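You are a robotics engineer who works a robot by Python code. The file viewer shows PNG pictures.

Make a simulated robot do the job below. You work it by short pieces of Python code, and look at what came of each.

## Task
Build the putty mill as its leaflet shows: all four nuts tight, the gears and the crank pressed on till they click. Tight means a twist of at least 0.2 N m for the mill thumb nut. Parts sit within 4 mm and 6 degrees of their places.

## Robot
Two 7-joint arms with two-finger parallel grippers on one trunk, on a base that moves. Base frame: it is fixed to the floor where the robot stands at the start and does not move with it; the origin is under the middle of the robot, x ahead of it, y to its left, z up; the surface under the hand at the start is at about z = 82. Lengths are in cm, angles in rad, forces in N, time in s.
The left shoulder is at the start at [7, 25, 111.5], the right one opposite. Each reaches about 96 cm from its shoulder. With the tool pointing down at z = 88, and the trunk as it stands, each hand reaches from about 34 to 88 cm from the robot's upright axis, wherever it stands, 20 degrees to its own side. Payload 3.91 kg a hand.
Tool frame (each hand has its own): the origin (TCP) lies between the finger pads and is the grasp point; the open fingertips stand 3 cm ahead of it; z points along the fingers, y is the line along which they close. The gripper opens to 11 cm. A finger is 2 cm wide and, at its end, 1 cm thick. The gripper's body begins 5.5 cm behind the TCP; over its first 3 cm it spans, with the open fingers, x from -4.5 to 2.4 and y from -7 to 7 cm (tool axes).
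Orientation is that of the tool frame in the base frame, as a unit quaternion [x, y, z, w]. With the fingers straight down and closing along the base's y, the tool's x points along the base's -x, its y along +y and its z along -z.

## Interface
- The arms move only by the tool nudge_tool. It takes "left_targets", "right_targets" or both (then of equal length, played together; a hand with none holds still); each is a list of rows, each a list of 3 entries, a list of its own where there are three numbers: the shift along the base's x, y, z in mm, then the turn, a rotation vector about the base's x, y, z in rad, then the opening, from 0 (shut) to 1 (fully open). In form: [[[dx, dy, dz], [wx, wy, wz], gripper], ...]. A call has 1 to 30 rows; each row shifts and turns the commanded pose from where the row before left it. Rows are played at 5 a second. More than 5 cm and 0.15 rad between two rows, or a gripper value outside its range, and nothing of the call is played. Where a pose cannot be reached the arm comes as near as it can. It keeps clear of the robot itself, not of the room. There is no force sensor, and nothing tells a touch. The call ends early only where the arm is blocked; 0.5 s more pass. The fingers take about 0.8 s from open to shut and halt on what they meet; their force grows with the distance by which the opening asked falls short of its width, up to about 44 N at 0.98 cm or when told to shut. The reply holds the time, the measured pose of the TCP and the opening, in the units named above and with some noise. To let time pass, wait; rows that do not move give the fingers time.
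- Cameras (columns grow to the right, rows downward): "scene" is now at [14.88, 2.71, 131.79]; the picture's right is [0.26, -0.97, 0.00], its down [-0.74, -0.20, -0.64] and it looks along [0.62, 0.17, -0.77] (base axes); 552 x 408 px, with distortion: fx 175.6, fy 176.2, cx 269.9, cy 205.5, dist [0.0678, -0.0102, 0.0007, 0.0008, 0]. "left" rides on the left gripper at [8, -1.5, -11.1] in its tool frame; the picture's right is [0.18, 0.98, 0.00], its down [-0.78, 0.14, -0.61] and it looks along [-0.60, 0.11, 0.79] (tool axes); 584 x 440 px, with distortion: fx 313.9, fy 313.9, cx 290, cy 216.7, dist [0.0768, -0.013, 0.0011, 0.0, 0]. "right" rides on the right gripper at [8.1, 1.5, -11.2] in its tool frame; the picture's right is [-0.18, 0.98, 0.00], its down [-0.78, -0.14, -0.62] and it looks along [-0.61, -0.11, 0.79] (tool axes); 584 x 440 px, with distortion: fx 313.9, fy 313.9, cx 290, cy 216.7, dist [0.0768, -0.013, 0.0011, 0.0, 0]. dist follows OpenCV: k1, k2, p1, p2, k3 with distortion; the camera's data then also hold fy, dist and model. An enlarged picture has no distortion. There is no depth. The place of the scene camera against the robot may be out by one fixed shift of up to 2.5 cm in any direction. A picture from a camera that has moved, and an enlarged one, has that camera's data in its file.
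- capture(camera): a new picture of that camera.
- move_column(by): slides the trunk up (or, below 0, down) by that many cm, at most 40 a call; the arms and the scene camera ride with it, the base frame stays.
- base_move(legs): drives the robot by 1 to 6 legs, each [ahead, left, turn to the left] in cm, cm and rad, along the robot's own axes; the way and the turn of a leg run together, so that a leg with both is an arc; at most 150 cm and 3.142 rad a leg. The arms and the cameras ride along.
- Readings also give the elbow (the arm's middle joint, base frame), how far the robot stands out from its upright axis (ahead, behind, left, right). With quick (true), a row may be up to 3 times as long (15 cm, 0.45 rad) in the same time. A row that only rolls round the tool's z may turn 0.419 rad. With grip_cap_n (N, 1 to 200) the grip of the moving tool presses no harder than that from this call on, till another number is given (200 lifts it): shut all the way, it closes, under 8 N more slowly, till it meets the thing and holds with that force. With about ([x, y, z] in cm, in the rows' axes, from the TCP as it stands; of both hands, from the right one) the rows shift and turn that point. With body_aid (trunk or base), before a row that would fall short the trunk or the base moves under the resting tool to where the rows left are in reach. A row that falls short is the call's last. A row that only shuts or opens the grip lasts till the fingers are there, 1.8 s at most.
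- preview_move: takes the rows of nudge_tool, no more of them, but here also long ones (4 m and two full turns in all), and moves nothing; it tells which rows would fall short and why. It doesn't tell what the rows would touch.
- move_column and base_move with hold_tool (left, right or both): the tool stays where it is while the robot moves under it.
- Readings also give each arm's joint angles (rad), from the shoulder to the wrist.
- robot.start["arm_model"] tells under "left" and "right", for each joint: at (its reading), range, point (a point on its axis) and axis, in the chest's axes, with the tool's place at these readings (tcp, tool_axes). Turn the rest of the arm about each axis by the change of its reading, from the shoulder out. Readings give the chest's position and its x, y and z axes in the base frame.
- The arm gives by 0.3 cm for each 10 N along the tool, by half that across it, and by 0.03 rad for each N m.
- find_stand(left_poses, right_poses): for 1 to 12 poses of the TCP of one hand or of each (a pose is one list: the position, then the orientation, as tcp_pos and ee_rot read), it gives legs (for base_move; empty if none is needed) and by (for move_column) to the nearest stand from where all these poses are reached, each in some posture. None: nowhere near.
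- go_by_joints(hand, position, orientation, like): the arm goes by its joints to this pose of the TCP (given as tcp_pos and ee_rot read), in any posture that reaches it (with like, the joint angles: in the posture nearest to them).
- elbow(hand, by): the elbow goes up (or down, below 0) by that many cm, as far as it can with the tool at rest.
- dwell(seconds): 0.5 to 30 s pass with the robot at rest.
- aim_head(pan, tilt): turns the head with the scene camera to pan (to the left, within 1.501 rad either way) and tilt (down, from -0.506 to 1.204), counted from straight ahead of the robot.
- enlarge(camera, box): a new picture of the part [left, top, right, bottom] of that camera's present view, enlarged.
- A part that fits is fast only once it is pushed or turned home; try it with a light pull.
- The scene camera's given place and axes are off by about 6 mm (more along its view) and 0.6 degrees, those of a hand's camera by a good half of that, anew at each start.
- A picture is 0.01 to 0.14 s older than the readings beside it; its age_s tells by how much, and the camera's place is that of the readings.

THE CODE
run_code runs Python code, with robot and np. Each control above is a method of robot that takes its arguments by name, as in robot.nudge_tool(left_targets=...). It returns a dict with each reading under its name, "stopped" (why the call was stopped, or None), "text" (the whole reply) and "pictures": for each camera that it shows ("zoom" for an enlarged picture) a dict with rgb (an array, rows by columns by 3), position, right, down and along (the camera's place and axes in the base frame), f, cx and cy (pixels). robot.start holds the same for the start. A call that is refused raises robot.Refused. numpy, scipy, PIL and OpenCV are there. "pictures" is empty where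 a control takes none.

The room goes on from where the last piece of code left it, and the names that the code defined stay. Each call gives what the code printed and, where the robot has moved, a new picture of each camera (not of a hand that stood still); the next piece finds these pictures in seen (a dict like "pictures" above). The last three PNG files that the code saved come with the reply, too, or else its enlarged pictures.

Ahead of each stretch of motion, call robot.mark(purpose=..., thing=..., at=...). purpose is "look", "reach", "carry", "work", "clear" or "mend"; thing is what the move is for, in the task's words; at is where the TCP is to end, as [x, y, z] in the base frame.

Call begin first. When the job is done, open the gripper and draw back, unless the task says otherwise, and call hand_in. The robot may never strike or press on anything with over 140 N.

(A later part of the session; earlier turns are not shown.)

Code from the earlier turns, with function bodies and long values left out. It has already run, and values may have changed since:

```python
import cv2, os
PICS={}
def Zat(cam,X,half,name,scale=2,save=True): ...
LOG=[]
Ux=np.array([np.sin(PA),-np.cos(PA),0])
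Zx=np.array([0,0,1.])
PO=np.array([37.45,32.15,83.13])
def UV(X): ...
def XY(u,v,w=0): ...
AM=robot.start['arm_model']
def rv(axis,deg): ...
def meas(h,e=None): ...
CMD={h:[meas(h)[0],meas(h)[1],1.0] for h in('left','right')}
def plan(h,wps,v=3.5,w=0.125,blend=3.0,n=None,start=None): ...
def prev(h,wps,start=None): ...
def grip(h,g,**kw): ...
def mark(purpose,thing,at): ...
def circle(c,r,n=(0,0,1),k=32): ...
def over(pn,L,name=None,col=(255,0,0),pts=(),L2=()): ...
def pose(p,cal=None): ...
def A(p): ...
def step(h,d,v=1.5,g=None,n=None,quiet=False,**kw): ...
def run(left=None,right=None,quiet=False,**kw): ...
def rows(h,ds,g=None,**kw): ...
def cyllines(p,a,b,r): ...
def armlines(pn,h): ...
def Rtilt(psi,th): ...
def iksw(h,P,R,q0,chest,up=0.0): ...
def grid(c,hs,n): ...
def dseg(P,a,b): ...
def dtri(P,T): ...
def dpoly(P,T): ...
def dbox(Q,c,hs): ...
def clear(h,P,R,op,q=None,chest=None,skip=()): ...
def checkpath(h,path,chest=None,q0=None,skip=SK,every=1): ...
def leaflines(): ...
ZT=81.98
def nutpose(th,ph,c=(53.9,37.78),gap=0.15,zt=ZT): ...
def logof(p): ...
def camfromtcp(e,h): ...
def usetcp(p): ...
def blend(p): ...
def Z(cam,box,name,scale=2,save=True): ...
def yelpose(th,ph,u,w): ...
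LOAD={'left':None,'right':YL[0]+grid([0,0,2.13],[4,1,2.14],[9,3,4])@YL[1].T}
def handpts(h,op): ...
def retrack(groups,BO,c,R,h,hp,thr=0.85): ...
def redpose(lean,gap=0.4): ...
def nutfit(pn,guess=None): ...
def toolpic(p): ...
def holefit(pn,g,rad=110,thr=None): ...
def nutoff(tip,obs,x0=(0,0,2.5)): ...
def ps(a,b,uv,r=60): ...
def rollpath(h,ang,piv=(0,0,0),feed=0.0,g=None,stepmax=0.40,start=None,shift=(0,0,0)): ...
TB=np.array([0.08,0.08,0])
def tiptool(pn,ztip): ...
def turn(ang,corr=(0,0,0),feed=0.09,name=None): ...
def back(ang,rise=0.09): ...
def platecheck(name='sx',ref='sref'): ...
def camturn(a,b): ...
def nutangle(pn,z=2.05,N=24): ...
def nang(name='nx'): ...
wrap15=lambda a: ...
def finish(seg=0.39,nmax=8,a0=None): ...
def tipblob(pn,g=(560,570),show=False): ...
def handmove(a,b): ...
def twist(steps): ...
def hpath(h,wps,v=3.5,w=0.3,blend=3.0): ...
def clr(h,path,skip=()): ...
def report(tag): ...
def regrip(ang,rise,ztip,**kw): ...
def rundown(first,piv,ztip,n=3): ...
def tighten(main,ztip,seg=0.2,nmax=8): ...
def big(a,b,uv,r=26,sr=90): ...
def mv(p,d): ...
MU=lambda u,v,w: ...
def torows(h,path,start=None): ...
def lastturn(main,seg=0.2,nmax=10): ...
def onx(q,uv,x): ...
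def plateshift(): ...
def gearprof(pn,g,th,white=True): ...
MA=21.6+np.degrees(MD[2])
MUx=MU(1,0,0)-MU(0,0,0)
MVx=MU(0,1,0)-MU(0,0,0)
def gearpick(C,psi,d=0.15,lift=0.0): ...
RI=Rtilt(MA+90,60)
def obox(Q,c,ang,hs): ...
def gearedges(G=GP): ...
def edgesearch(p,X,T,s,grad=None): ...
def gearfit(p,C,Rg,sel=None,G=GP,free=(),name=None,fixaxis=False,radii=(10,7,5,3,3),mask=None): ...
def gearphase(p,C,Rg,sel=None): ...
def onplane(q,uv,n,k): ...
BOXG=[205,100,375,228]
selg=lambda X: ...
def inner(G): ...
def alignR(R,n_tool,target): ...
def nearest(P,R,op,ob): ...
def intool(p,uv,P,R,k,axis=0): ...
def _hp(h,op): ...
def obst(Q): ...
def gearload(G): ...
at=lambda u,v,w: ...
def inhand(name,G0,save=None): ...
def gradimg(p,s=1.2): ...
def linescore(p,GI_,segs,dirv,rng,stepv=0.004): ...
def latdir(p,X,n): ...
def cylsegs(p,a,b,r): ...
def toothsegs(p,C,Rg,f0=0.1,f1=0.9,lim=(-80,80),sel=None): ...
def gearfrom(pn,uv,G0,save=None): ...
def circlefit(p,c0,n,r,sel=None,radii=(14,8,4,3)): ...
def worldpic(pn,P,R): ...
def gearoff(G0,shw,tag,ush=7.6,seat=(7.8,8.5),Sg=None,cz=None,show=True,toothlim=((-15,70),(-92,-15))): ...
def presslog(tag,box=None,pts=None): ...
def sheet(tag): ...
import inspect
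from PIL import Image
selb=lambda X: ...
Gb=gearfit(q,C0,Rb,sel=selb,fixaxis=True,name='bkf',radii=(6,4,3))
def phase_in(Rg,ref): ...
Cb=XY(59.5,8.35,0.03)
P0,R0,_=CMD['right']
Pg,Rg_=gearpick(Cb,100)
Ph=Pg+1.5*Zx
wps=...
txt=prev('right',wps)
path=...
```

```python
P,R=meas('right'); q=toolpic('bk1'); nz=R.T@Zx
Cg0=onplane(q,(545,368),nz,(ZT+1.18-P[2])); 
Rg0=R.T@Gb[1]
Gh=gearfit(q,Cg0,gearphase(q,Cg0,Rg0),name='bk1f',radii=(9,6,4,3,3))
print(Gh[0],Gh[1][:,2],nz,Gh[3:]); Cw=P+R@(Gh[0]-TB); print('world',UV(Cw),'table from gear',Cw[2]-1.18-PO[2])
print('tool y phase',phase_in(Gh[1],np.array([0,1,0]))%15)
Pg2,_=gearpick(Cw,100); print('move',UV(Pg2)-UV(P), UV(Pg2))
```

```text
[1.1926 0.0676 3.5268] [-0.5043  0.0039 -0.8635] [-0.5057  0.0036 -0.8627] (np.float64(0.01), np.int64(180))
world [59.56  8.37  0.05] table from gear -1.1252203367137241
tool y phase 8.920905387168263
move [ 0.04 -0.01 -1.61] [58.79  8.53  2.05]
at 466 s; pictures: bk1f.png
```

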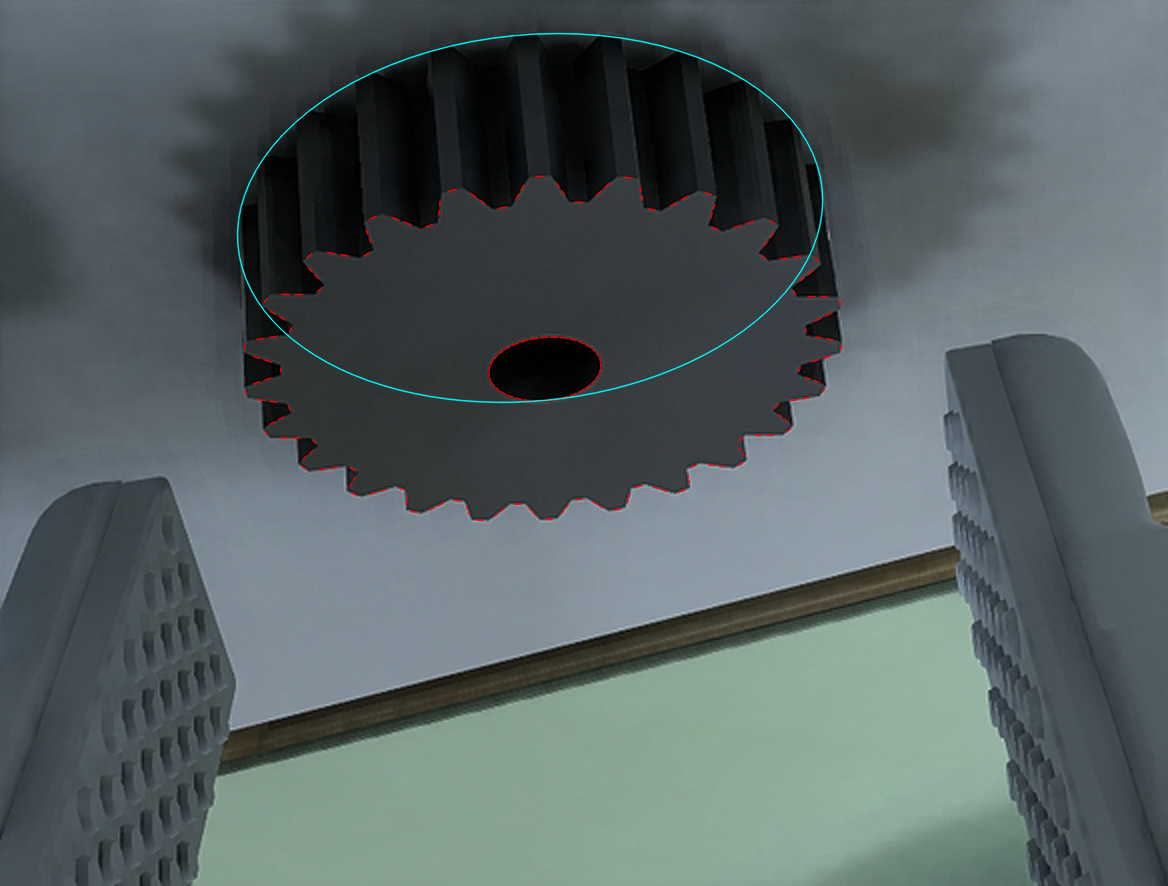

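```python
mark('reach','black gear',Pg2)
step('right',[0,0,-1.62]+0.04*Ux,v=1.0,g=0.48)
Z('right',BOXG,'bk2',save=False); q=toolpic('bk2'); Gd=gearfit(q,Gh[0]+1.62*nz,Gh[1],sel=selg,radii=(9,6,4,3,3)); print(Gd[0],Gd[3:],'tip over table',-(Gd[0]-TB)@Gd[1][:,2]+1.18-2.98)
if abs(Gd[0][1]-0.08)<0.25:
    grip('right',0.0,grip_cap_n=18)
    G7=inhand('bk3',Gd,save='bk3f')
```

```text
right t 467.6 P [ 66.92 -19.45  85.09] UV [58.83  8.41  1.96] head 99.7 err [-0.08 -0.08  0.03] [-0.003 -0.001 -0.006] w 5.74 q [1.866, 0.995, -2.217, 1.927, -1.791, 1.62, -0.436] elb [52.51, -41.46, 116.71]
[0.4116 0.1586 2.0911] (np.float64(0.02), np.int64(143)) tip over table 0.17172281026044223
right t 469.0 P [ 66.9  -19.4   85.09] UV [58.77  8.41  1.96] head 99.6 err [-0.1  -0.03  0.03] [-0.004 -0.002 -0.006] w 4.02 q [1.866, 0.993, -2.215, 1.927, -1.792, 1.621, -0.435] elb [52.51, -41.46, 116.71]
in hand [0.3761 0.0752 2.1294] [-0.5049 -0.0007 -0.8632] turned [-0.  -0.1 15.7] (np.float64(0.05), np.int64(140)) w 4.02
at 469 s; pictures: scene, right, bk3f.png
```

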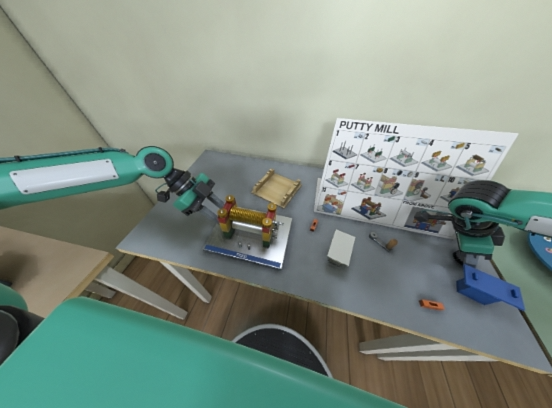

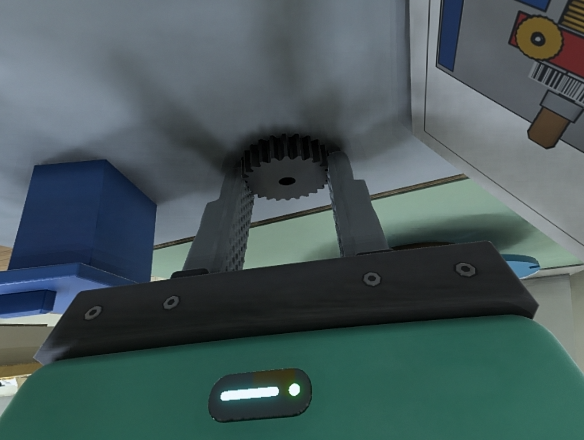

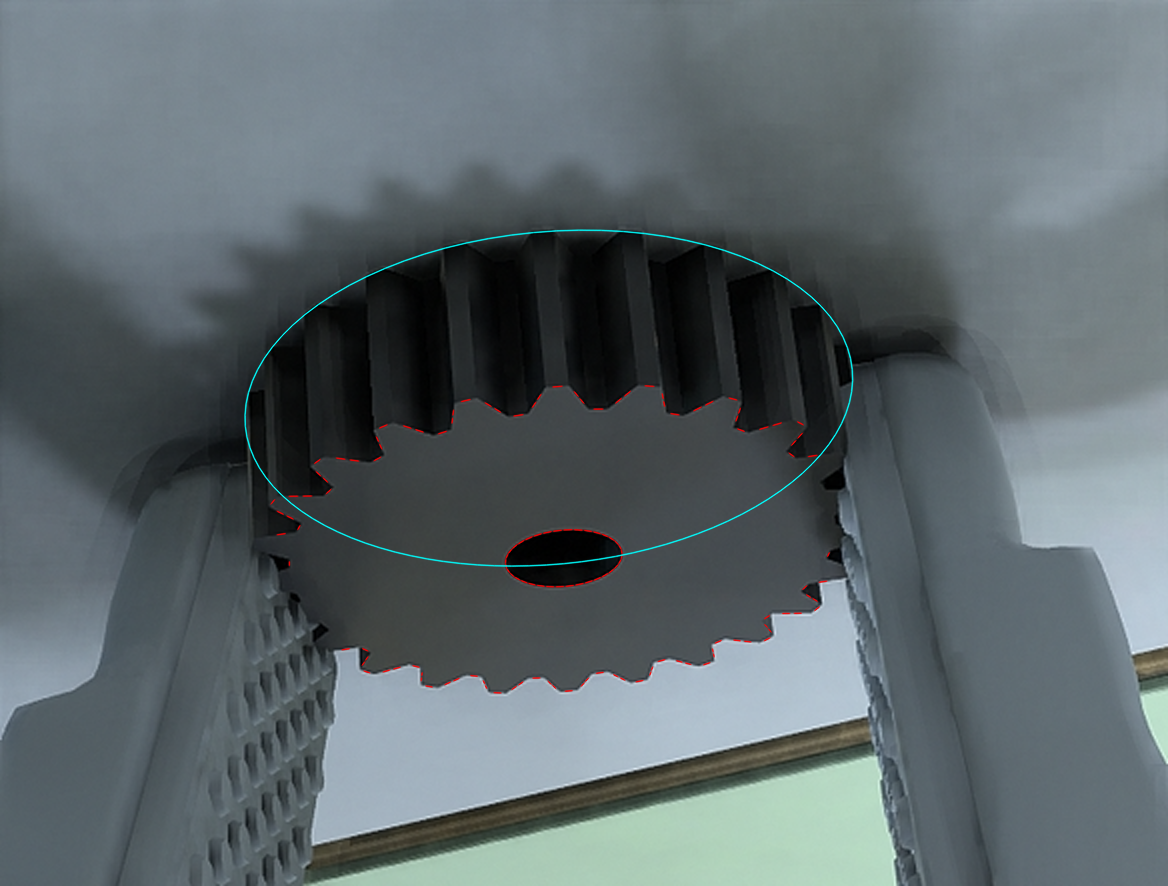

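```python
mark('carry','black gear',MU(12.5,0,9.3))
step('right',[0,0,1.6],v=1.2,quiet=True)
G8=inhand('bk4',G7)
LOAD['right']=gearload(G8)
def upphase(R,G): return phase_in(R@G[1],Zx)%15
for a in(10,22,25,26):
    Rb_=alignR(rv(-MUx,a)@RI,G8[1][:,2],MUx); print(a,round(upphase(Rb_,G8),1))
RB=alignR(rv(-MUx,25.5)@RI,G8[1][:,2],MUx)
def tcp_for(G,R,Ci): return Ci-R@inner(G)
Ci_t=MU(11.0,-0.15,8.45); Pt=tcp_for(G8,RB,Ci_t); print(UV(Pt))
Pc,Rc,_=CMD['right']
wps=[(Pc+6*Zx-2*Ux,Rc,None),(Pt+3*Ux+1.0*Zx,RB,None),(Pt,RB,None)]
path=plan('right',wps,v=3.0,w=0.11); print(len(path),clr('right',path)); checkpath('right',path); print(prev('right',wps))
Pe=tcp_for(G8,RB,MU(7.35,-0.15,8.45)); print(clr('right',[(Pe,RB,0.37)]),clr('right',[(Pe,RB,0.5)]))
```

```text
in hand [0.3771 0.0756 2.1259] [-0.5044 -0.0005 -0.8635] turned [-0.  0.  0.] (np.float64(0.03), np.int64(139)) w 4.02
10 3.3
22 0.3
25 3.3
26 4.3
[12.71  0.17  9.18]
20 [(0.82, 'load', 'ushaft'), (1.08, 'load', 'white'), (1.23, 'load', 'gears'), (2.48, 'load', 'table'), (2.58, 'load', 'handle')]
worst [((0.82, 'load', 'ushaft'), 19, np.float64(0.0), [1.42, 0.67, -1.69, 2.06, -0.97, 0.52, -0.43]), ((1.08, 'load', 'white'), 12, np.float64(0.0), [1.53, 0.91, -1.58, 2.07, -1.16, 1.17, -0.28]), ((1.23, 'load', 'gears'), 0, np.float64(0.0), [1.4, 1.07, -1.55, 1.93, -1.96, 1.94, -0.54])] max ik err 0.0 end q [1.42, 0.67, -1.69, 2.06, -0.97, 0.52, -0.43]
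every row is in reach
[(0.03, 'load', 'mill'), (0.18, 'load', 'ushaft'), (1.82, 'load', 'lshaft'), (5.02, 'body', 'white'), (5.63, 'finger', 'plate')] [(0.03, 'load', 'mill'), (0.18, 'load', 'ushaft'), (1.82, 'load', 'lshaft'), (5.02, 'body', 'white'), (5.32, 'finger', 'plate')]
at 470 s; pictures: scene, right, 1780_zoom.png
```

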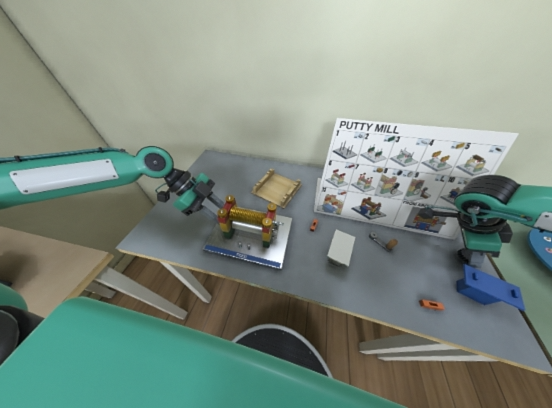

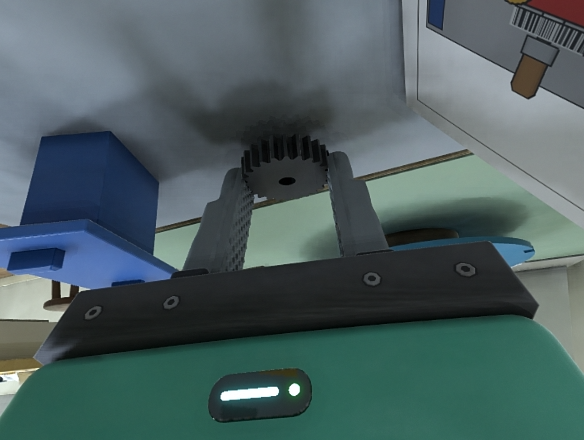

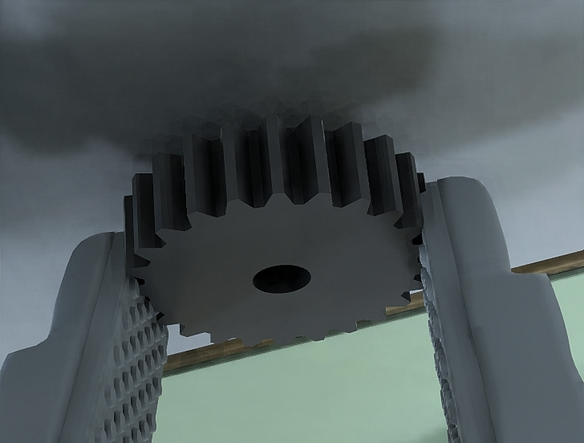

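```python
RB=alignR(rv(-MUx,27)@RI,G8[1][:,2],MUx); Pt=tcp_for(G8,RB,Ci_t)
wps=[(Pc+7*Zx-2*Ux,Rc,None),(Pt+3*Ux+2.0*Zx,RB,None),(Pt,RB,None)]
path=plan('right',wps,v=3.0,w=0.11); print(len(path),clr('right',path))
mark('carry','black gear',Pt)
run(right=path)
G9=inhand('bk5',G8,save='bk5f')
Zat('scene',MU(9.5,0,7.5),6,'bk5s')
```

```text
21 [(0.82, 'load', 'ushaft'), (1.22, 'load', 'gears'), (2.13, 'load', 'white'), (2.47, 'load', 'table'), (2.98, 'load', 'lshaft')]
right t 474.8 P [42.17 20.36 92.23] UV [12.7   0.05  9.1 ] head 74.0 err [-0.13 -0.04 -0.07] [-0.012  0.003 -0.003] w 4.02 q [1.412, 0.675, -1.689, 2.068, -0.976, 0.525, -0.398] elb [57.8, -29.43, 106.58]
in hand [0.3779 0.0748 2.1265] [-0.5057 -0.0007 -0.8627] turned [ 0.1 -0.   0.1] (np.float64(0.03), np.int64(138)) w 4.02
at 475 s; pictures: scene, right, bk5f.png, bk5s.png
```

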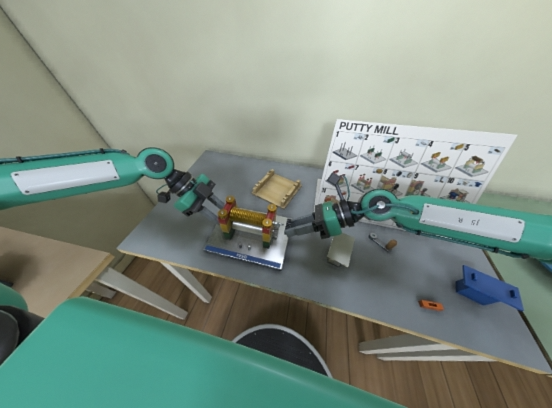

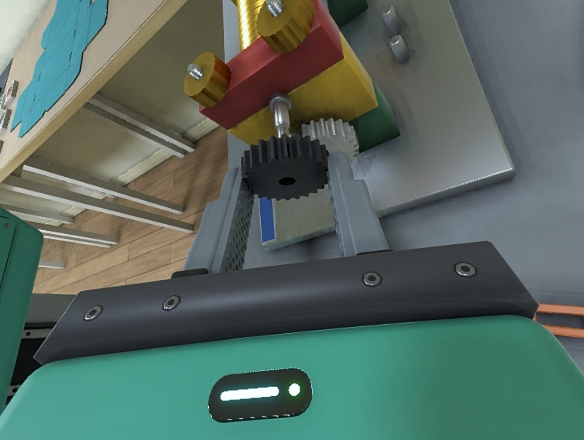

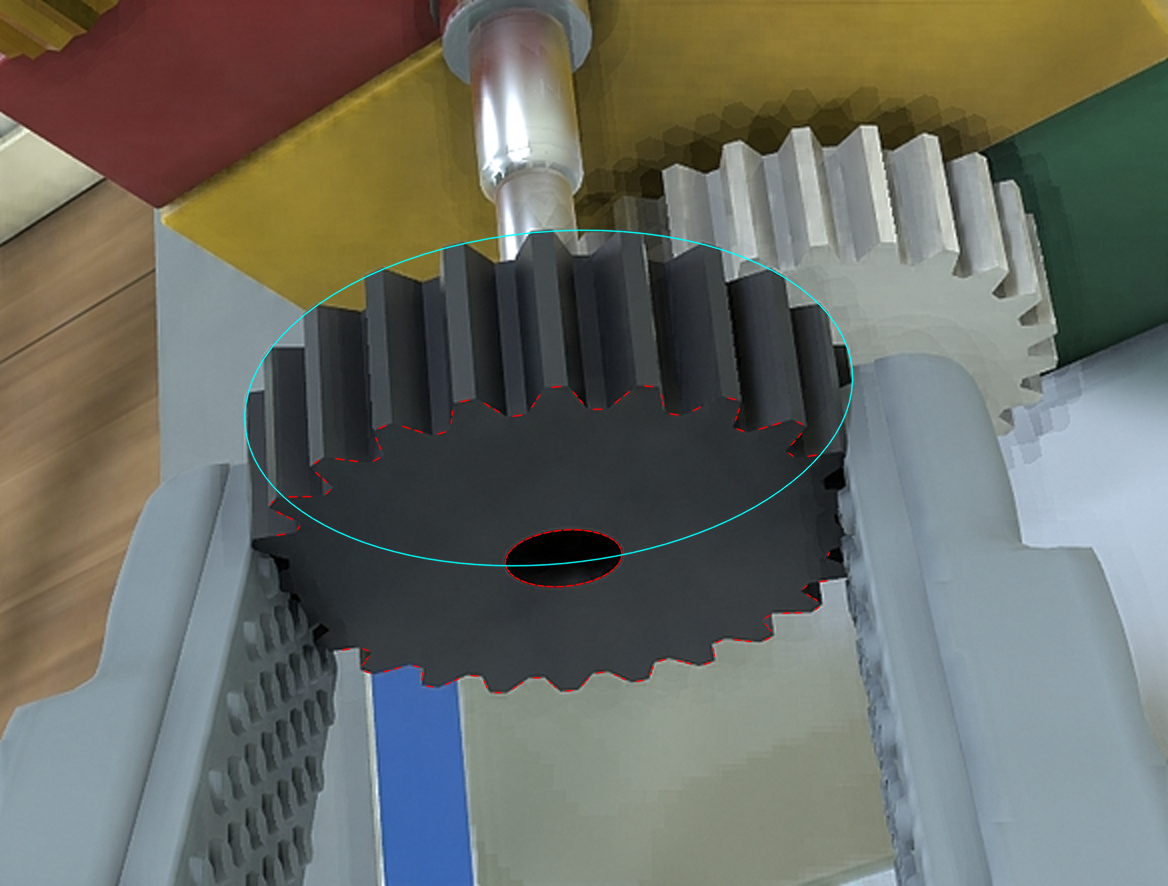

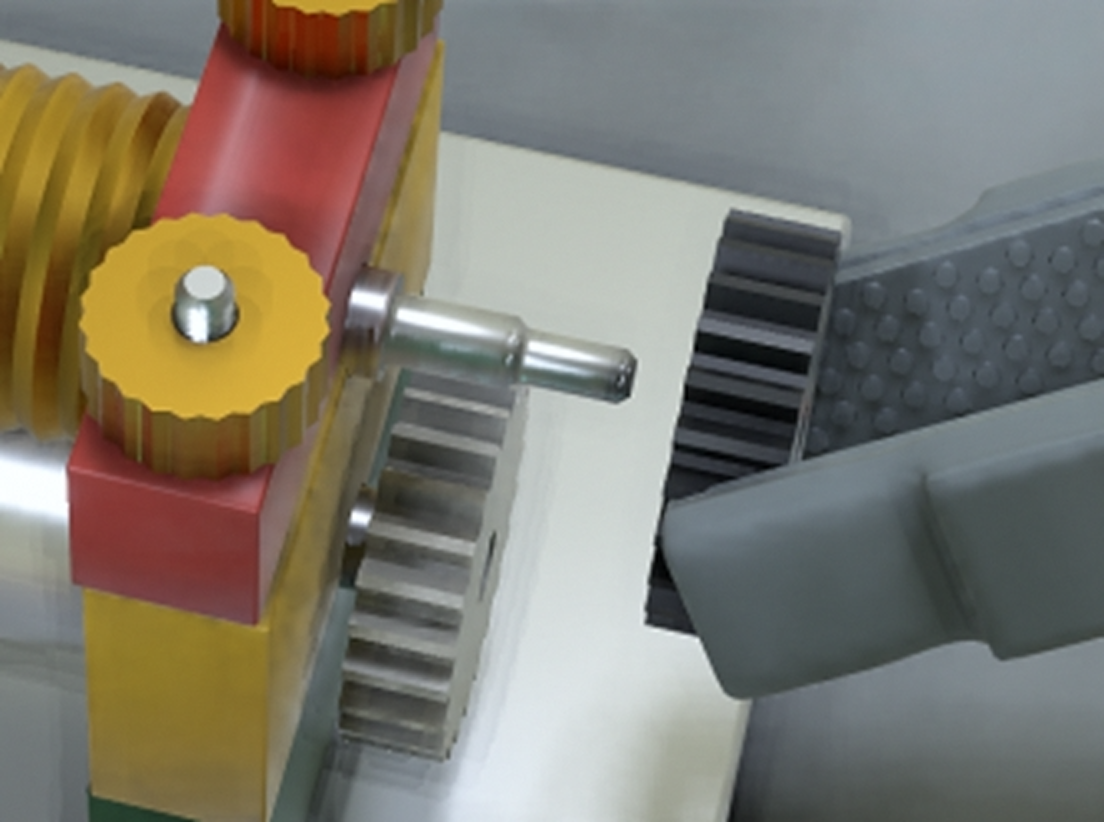

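```python
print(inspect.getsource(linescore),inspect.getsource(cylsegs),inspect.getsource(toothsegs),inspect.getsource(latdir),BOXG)
def off2(G,tag,thin=(9.2,9.9),show=True,tl=((-95,95),),prof=None):
    P,R=meas('right'); Cg=P+R@(G[0]-TB); Rgw=R@G[1]; Ci=Cg-1.18*Rgw[:,2]
    Z('right',[235,80,335,156],tag+'h',save=False); q=worldpic(tag+'h',P,R); PICS['_q']=q
    S0=Ci-MUx*((Ci-MU(7.6,0,0))@MUx)
    v=pose(q)[1]-S0; v-=MUx*(v@MUx); v/=np.linalg.norm(v)
    best=None
    for du in(-0.3,0,0.3):
        S1,res=circlefit(q,S0+du*MUx,MUx,0.6,sel=lambda E:E@v>-0.35,radii=(22,14,8,4,3))
        if best is None or res<best[1]: best=(S1,res)
    S1,res=best; lr=latdir(q,S1+2*MUx,MUx); gi=gradimg(q)
    s1=linescore(q,gi,cylsegs(q,S1+0.2*MUx,S1+1.1*MUx,0.4),lr,0.2)
    dr=(Ci-S1-s1[0]*lr)@lr
    if show: over('_q',cyllines(q,S1-0.4*MUx,S1,0.6)+cyllines(q,S1+s1[0]*lr,S1+s1[0]*lr+2.55*MUx,0.4),'a',L2=[circle(Ci,0.42,Rgw[:,2])])
    p=A(Zat('scene',MU(10,0,8.15),5,tag+'s',save=False)); gi=gradimg(p); ls=latdir(p,MU(10,0.05,8.15),MUx)
    s_sh=linescore(p,gi,cylsegs(p,MU(thin[0],0.05,8.15),MU(thin[1],0.05,8.15),0.3),ls,0.25)
    sg=sum([toothsegs(p,Cg,Rgw,0.25,0.85,t) for t in tl],[])
    s_g=linescore(p,gi,sg,ls,0.35)
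    ds=(Ci+s_g[0]*ls-MU(10,0.05,8.15)-s_sh[0]*ls)@ls; o=np.linalg.solve([[lr@MVx,lr[2]],[ls@MVx,ls[2]]],[dr,ds])
    print('axis tilt',(Rgw[:,2]@MVx).round(3),Rgw[2,2].round(3),'lr',(lr@MVx).round(2),lr[2].round(2),'ls',(ls@MVx).round(2),ls[2].round(2),'lateral',round(dr,3),round(ds,3),'scores',round(res,2),np.round(s1,2),np.round(s_sh,2),np.round(s_g,2),'OFF (V,w)',o,'to shoulder',((Ci-S1)@MUx).round(2),'hand-only',((Ci-S1)@MVx).round(2),(Ci-S1)[2].round(2))
    if show: over(tag+'s',cyllines(p,MU(9.0,0.05,8.15)+s_sh[0]*ls,MU(10.2,0.05,8.15)+s_sh[0]*ls,0.3),'b',L2=[np.array(s) for s in toothsegs(p,Cg+s_g[0]*ls,Rgw,0,1,(-95,95))])
    return o,S1
o,S1=off2(G9,'bk6')
```

```text
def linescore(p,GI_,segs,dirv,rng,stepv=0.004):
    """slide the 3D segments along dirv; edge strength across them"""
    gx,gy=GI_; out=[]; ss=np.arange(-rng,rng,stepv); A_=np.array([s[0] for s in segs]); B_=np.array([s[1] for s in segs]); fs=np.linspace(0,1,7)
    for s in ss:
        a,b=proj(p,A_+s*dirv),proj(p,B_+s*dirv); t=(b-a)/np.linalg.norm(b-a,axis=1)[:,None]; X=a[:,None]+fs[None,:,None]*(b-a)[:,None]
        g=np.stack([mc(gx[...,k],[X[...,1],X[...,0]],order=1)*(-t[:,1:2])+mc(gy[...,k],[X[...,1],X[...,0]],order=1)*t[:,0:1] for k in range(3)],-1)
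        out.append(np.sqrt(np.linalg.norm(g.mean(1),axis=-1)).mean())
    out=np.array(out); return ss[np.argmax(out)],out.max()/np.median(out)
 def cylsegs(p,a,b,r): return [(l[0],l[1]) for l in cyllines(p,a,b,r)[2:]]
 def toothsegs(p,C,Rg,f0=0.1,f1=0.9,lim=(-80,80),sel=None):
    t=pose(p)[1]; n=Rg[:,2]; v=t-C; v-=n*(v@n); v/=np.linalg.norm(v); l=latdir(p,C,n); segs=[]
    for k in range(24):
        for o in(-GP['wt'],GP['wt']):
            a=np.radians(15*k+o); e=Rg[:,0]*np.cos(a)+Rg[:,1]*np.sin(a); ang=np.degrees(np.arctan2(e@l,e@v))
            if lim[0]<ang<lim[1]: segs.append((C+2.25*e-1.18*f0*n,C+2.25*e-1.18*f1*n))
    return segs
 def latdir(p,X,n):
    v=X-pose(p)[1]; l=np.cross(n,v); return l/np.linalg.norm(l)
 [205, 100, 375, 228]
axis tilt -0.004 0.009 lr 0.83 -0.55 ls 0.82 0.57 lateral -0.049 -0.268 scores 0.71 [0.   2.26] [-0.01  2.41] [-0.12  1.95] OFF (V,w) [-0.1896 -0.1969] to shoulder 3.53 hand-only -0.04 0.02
at 475 s; pictures: a.png, b.png
```

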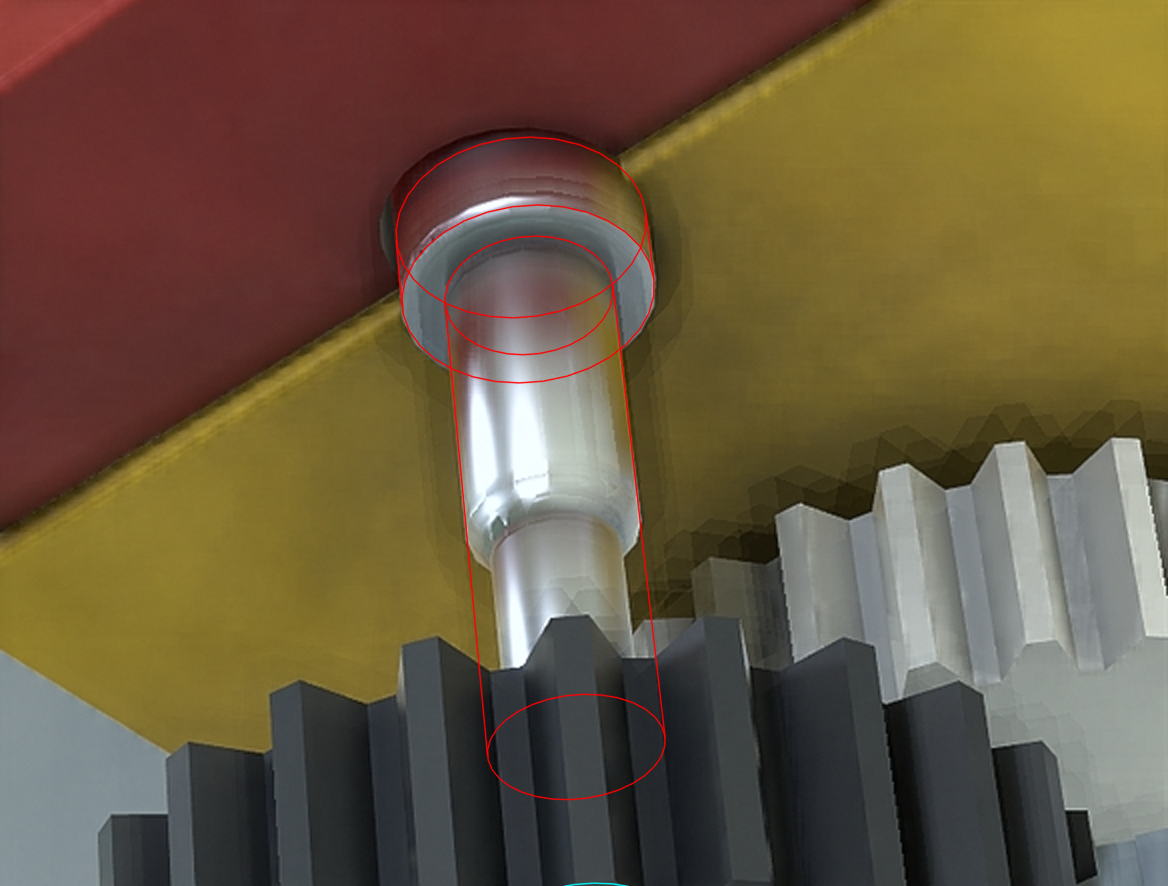

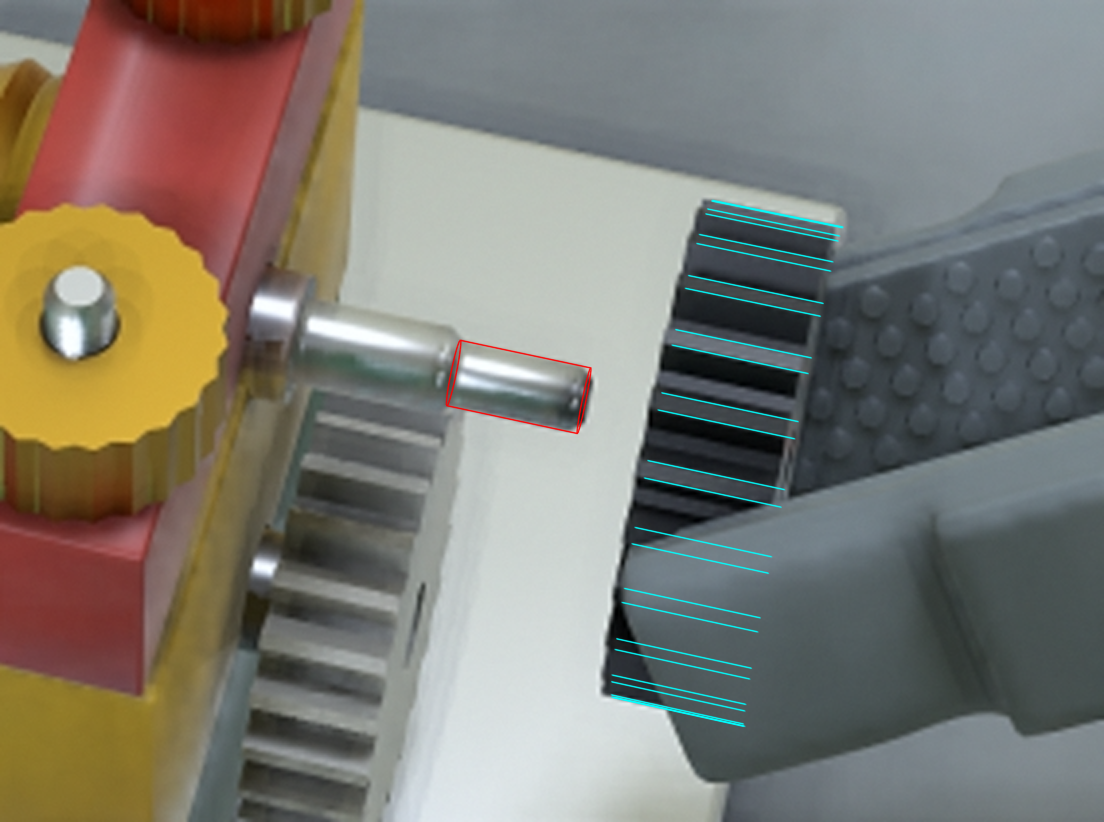

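```python
mark('carry','black gear',CMD['right'][0]-3.6*MUx)
step('right',0.19*MVx+0.2*Zx-0.45*MUx,n=3)
o,S1=off2(G9,'bk7',tl=((-10,95),(-95,-75)))
```

```text
right t 475.8 P [42.29 20.84 92.45] UV [12.3   0.34  9.32] head 73.9 err [-0.02 -0.05 -0.05] [-0.012  0.002 -0.006] w 4.02 q [1.419, 0.665, -1.686, 2.059, -0.974, 0.527, -0.391] elb [58.21, -28.88, 106.19]
axis tilt -0.007 0.009 lr 0.83 -0.56 ls 0.82 0.57 lateral 0.004 0.087 scores 0.55 [0.04 2.03] [-0.    2.54] [-0.13  2.42] OFF (V,w) [0.0543 0.0739] to shoulder 3.27 hand-only 0.04 -0.02
at 476 s; pictures: scene, right, a.png, b.png
```

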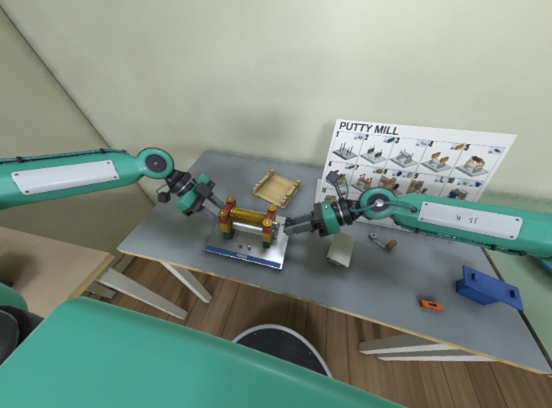

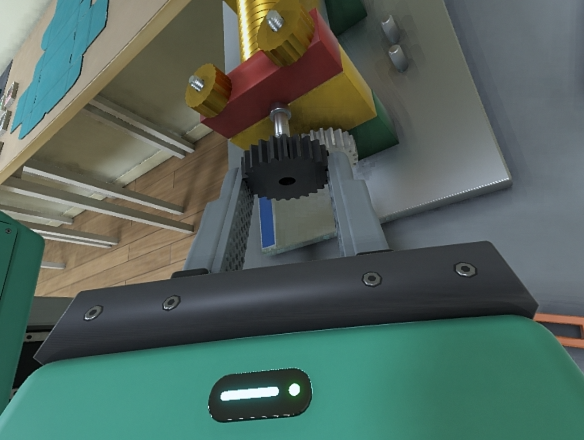

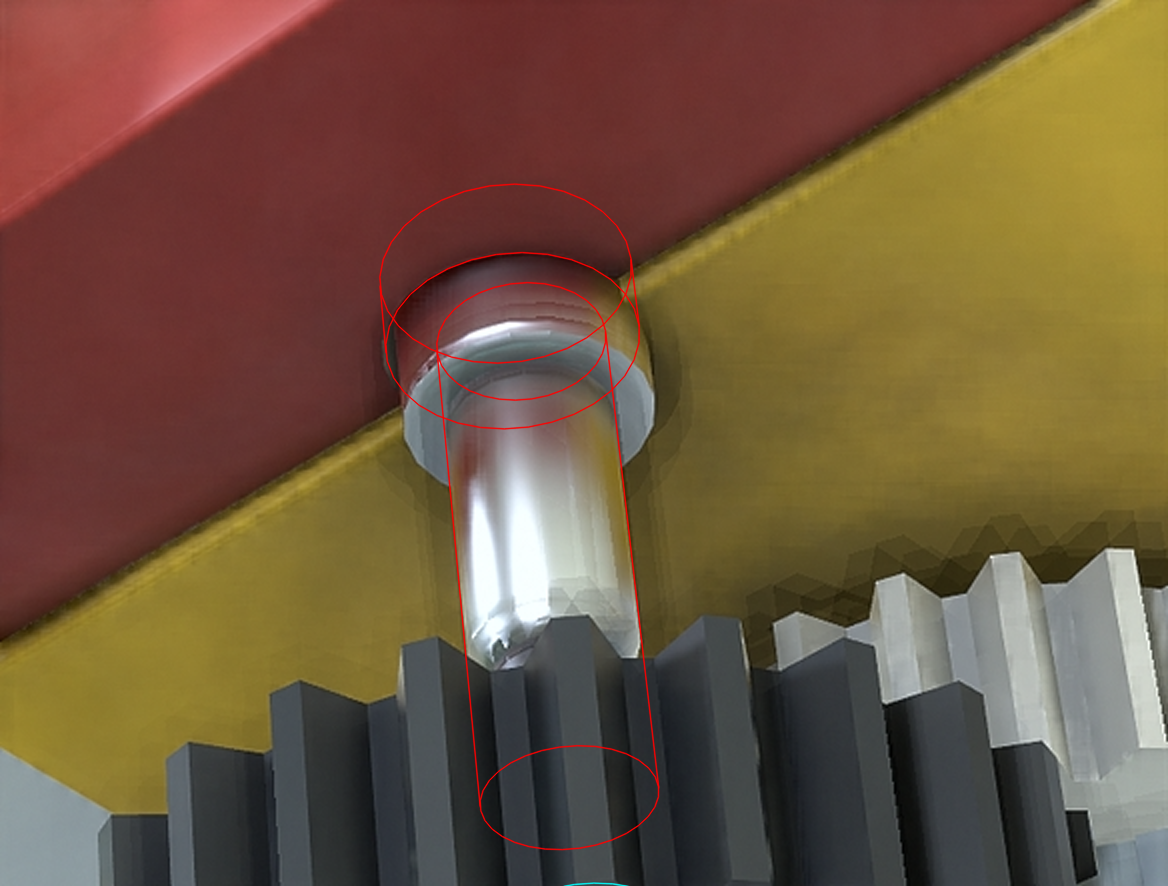

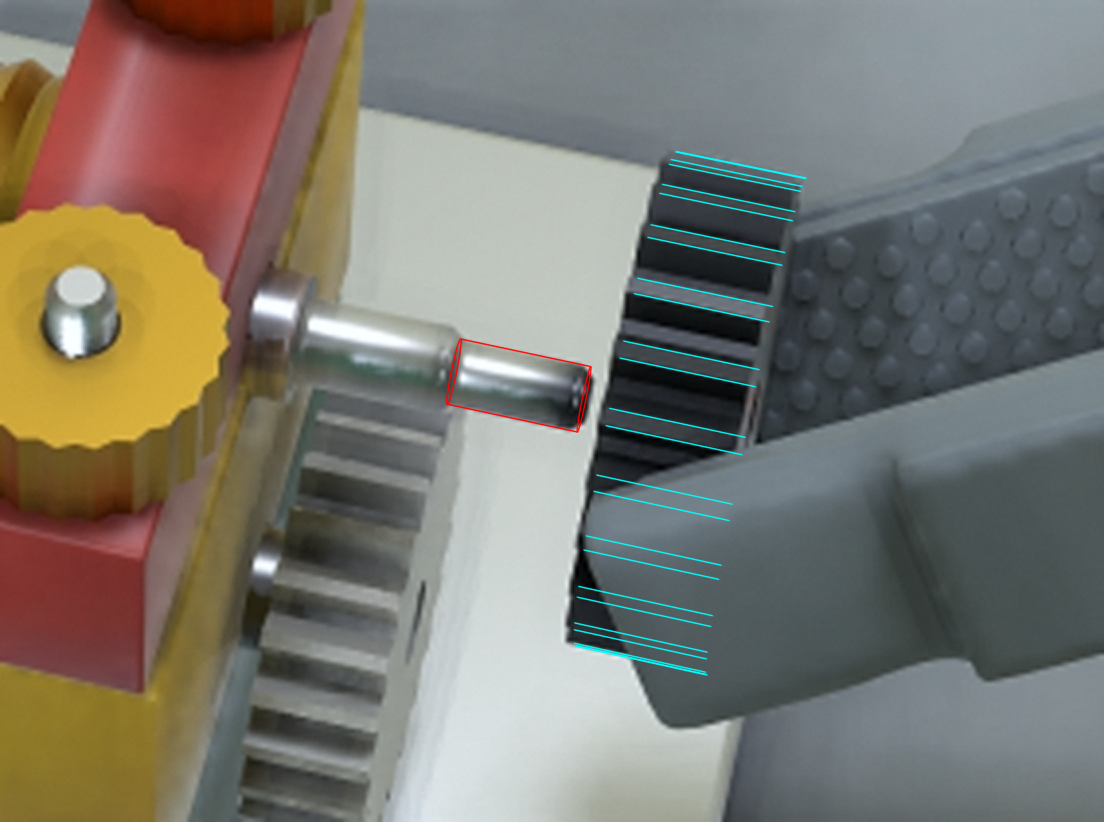

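```python
rows('right',[-0.05*MVx-0.06*Zx-0.15*MUx,-0.4*MUx,-0.4*MUx,-0.2*MUx])
def off3(G,tag,seat=(7.75,8.5),tl=((-10,95),(-95,-75)),hand=True):
    P,R=meas('right'); Cg=P+R@(G[0]-TB); Rgw=R@G[1]; Ci=Cg-1.18*Rgw[:,2]; dr=0; lr=np.array(0.83*MVx-0.56*Zx)
    Z('right',[235,80,335,156],tag+'h',save=True); q=worldpic(tag+'h',P,R); PICS['_q']=q
    S0=Ci-MUx*((Ci-MU(7.6,0,0))@MUx); lr=latdir(q,S0+MUx,MUx); gi=gradimg(q)
    s1=linescore(q,gi,cylsegs(q,S0-0.35*MUx,S0-0.1*MUx,0.6),lr,0.25); dr=-s1[0]
    over('_q',cyllines(q,S0-0.4*MUx+s1[0]*lr,S0+s1[0]*lr,0.6),'a')
    p=A(Zat('scene',MU(9,0,8.15),5,tag+'s',save=False)); gi=gradimg(p); ls=latdir(p,MU(9,0.05,8.15),MUx)
    s_sh=linescore(p,gi,cylsegs(p,MU(seat[0],0.05,8.15),MU(seat[1],0.05,8.15),0.4),ls,0.2)
    s_g=linescore(p,gi,sum([toothsegs(p,Cg,Rgw,0.25,0.85,t) for t in tl],[]),ls,0.3)
    ds=(Ci+s_g[0]*ls-MU(9,0.05,8.15)-s_sh[0]*ls)@ls; o=np.linalg.solve([[lr@MVx,lr[2]],[ls@MVx,ls[2]]],[dr,ds])
    print('tilt',(Rgw[:,2]@MVx).round(3),Rgw[2,2].round(3),'lateral',round(dr,3),round(ds,3),np.round(s1,2),np.round(s_sh,2),np.round(s_g,2),'OFF (V,w)',o,'inner U',((Ci-MU(0,0,0))@MUx).round(2))
    over(tag+'s',cyllines(p,MU(7.6,0.05,8.15)+s_sh[0]*ls,MU(9,0.05,8.15)+s_sh[0]*ls,0.4),'b',L2=[np.array(s) for s in toothsegs(p,Cg+s_g[0]*ls,Rgw,0,1,(-95,95))])
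    return o
G10=inhand('bk8g',G9); o=off3(G10,'bk8')
```

```text
right t 477.0 P [41.96 21.87 92.28] UV [11.22  0.41  9.15] head 73.9 err [ 0.13 -0.07 -0.16] [-0.002  0.003 -0.002] w 4.02 q [1.414, 0.635, -1.688, 2.047, -0.984, 0.51, -0.382] elb [58.44, -28.14, 106.17]
in hand [0.3679 0.0735 2.143 ] [-0.5045 -0.0005 -0.8634] turned [-0.1  0.  -0. ] (np.float64(0.02), np.int64(137)) w 4.02
tilt -0.002 0.0 lateral 0.086 0.272 [-0.09  2.43] [-0.2   2.56] [-0.1   2.36] OFF (V,w) [0.2154 0.1668] inner U 9.5
at 477 s; pictures: scene, right, bk8h.png, a.png, b.png
```

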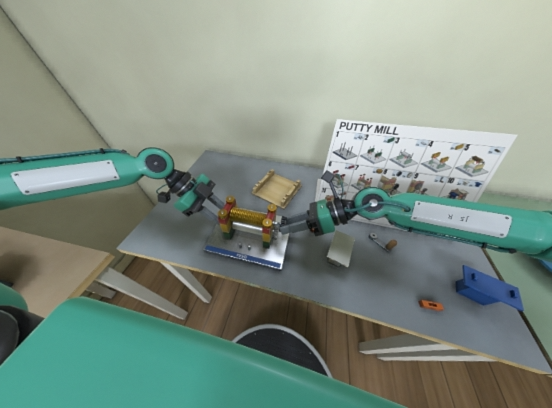

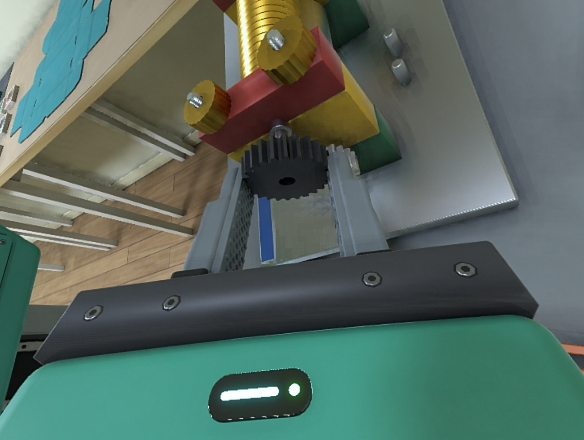

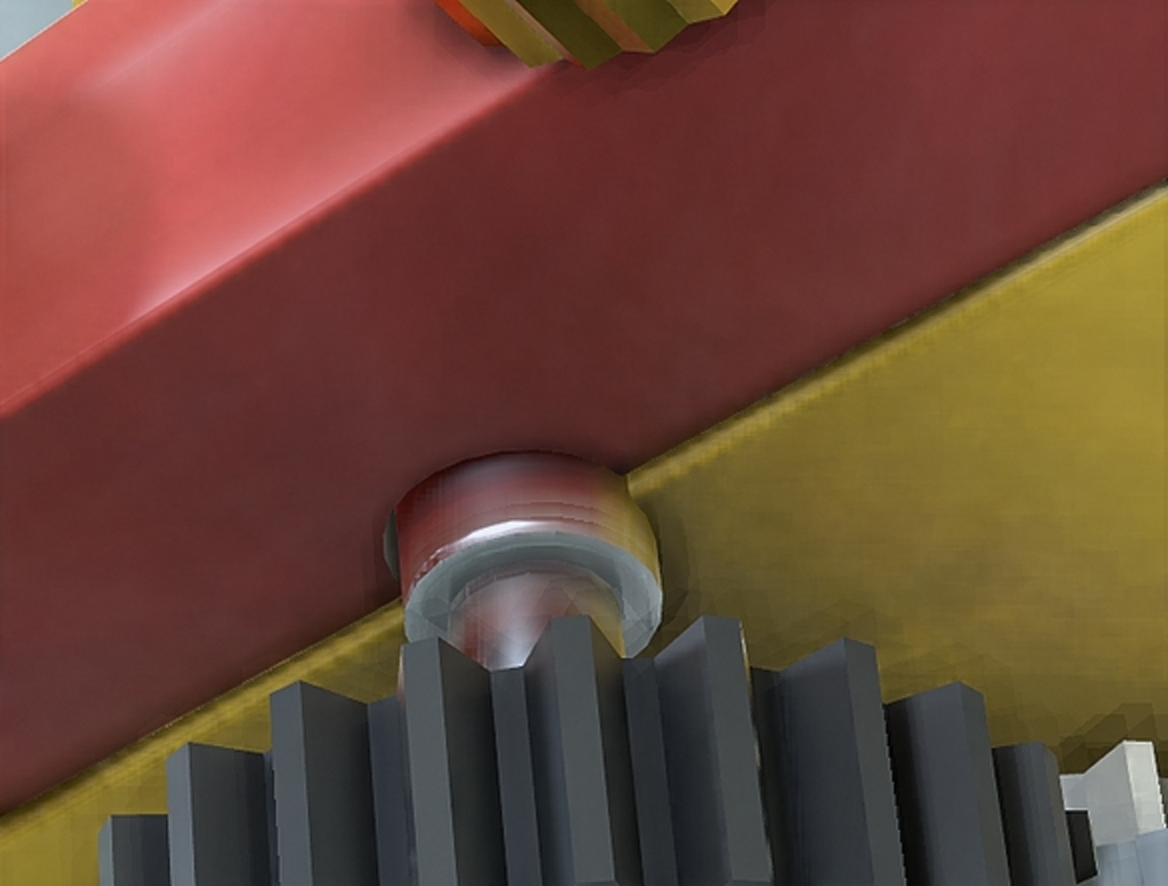

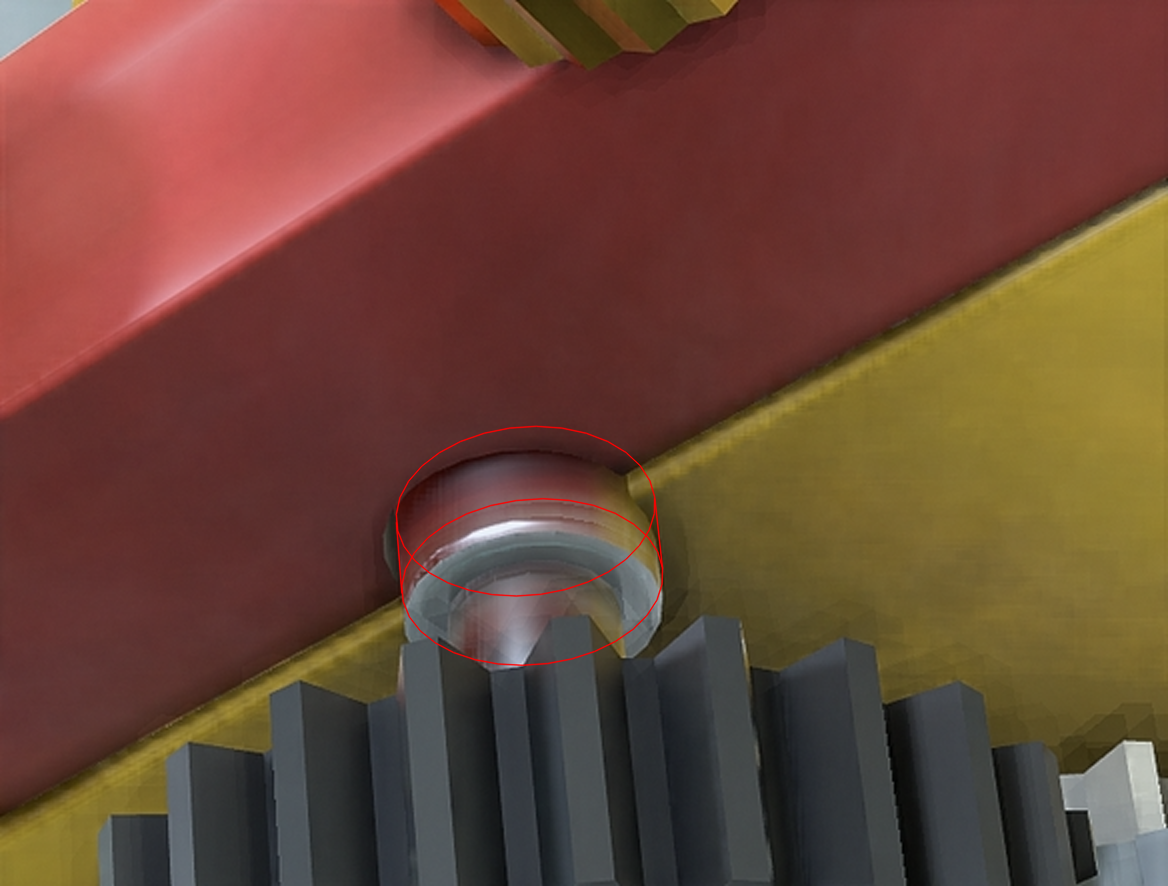

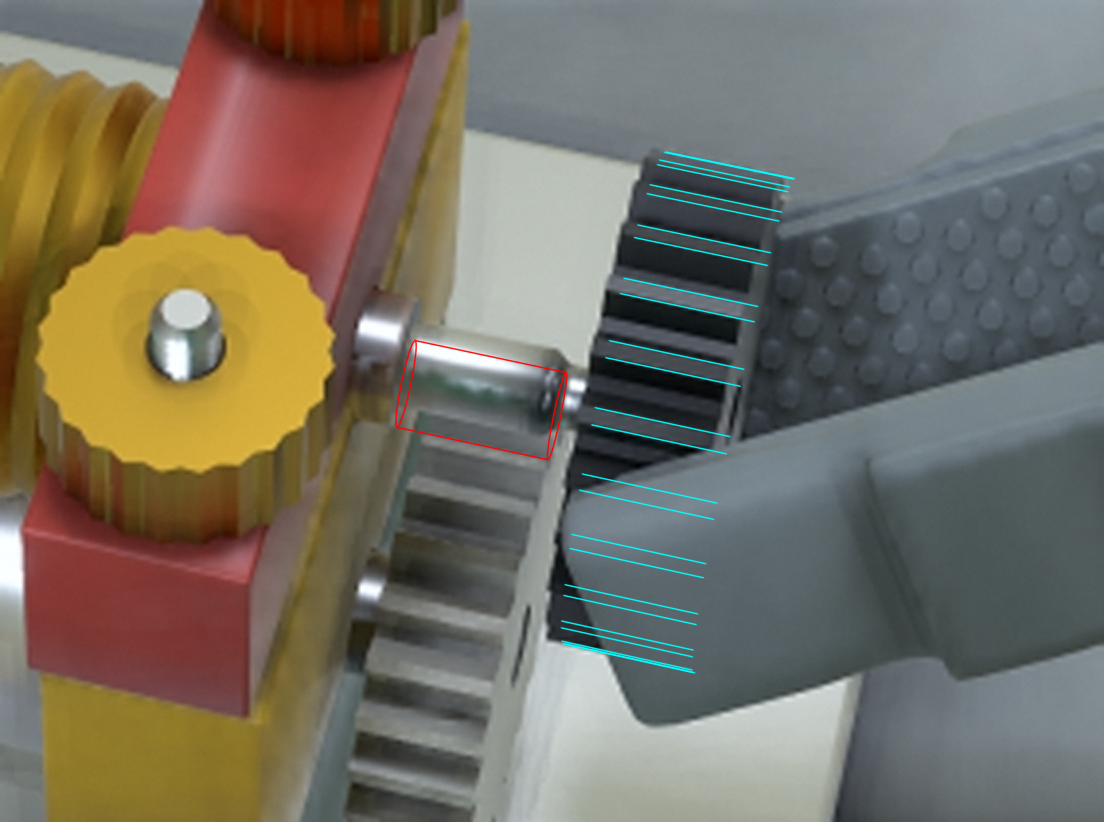

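```python
mark('work','black gear',CMD['right'][0]-2.1*MUx)
rows('right',[-0.09*MVx-0.1*MUx,-0.3*MUx,-0.35*MUx,-0.25*MUx])
BS=PICS['bk8s']['box']
def sheet2(tag):
    a=Z('right',[268,158,304,185+9],tag+'h',save=False)['rgb']; b=Z('scene',BS,tag+'s',save=False)['rgb']; c_=Z('left',[215,150,365,290],tag+'l',save=False)['rgb']
    f=lambda im:cv2.resize(im,(int(im.shape[1]*500/im.shape[0]),500),interpolation=cv2.INTER_AREA)
    P,R=meas('right'); Pl,_=meas('left'); e=P-CMD['right'][0]
    print(tag,'right err U %.2f V %.2f w %.2f'%(e@MUx,e@MVx,e[2]),'left err U %.2f'%((Pl-CMD['left'][0])@MUx),'w',LOG[-1]['right_gripper_width'])
    return np.concatenate([f(a),f(b),f(c_)],1)
t1=sheet2('m1'); Image.fromarray(t1).save('m1.png')
```

```text
right t 478.1 P [41.32 22.96 92.51] UV [9.97 0.22 9.38] head 74.1 err [-0.05  0.13  0.07] [-0.008  0.002 -0.001] w 4.02 q [1.429, 0.606, -1.7, 2.039, -0.998, 0.494, -0.353] elb [58.65, -26.69, 106.65]
m1 right err U -0.14 V -0.00 w 0.07 left err U -0.08 w 4.02
at 478 s; pictures: scene, right, m1.png
```

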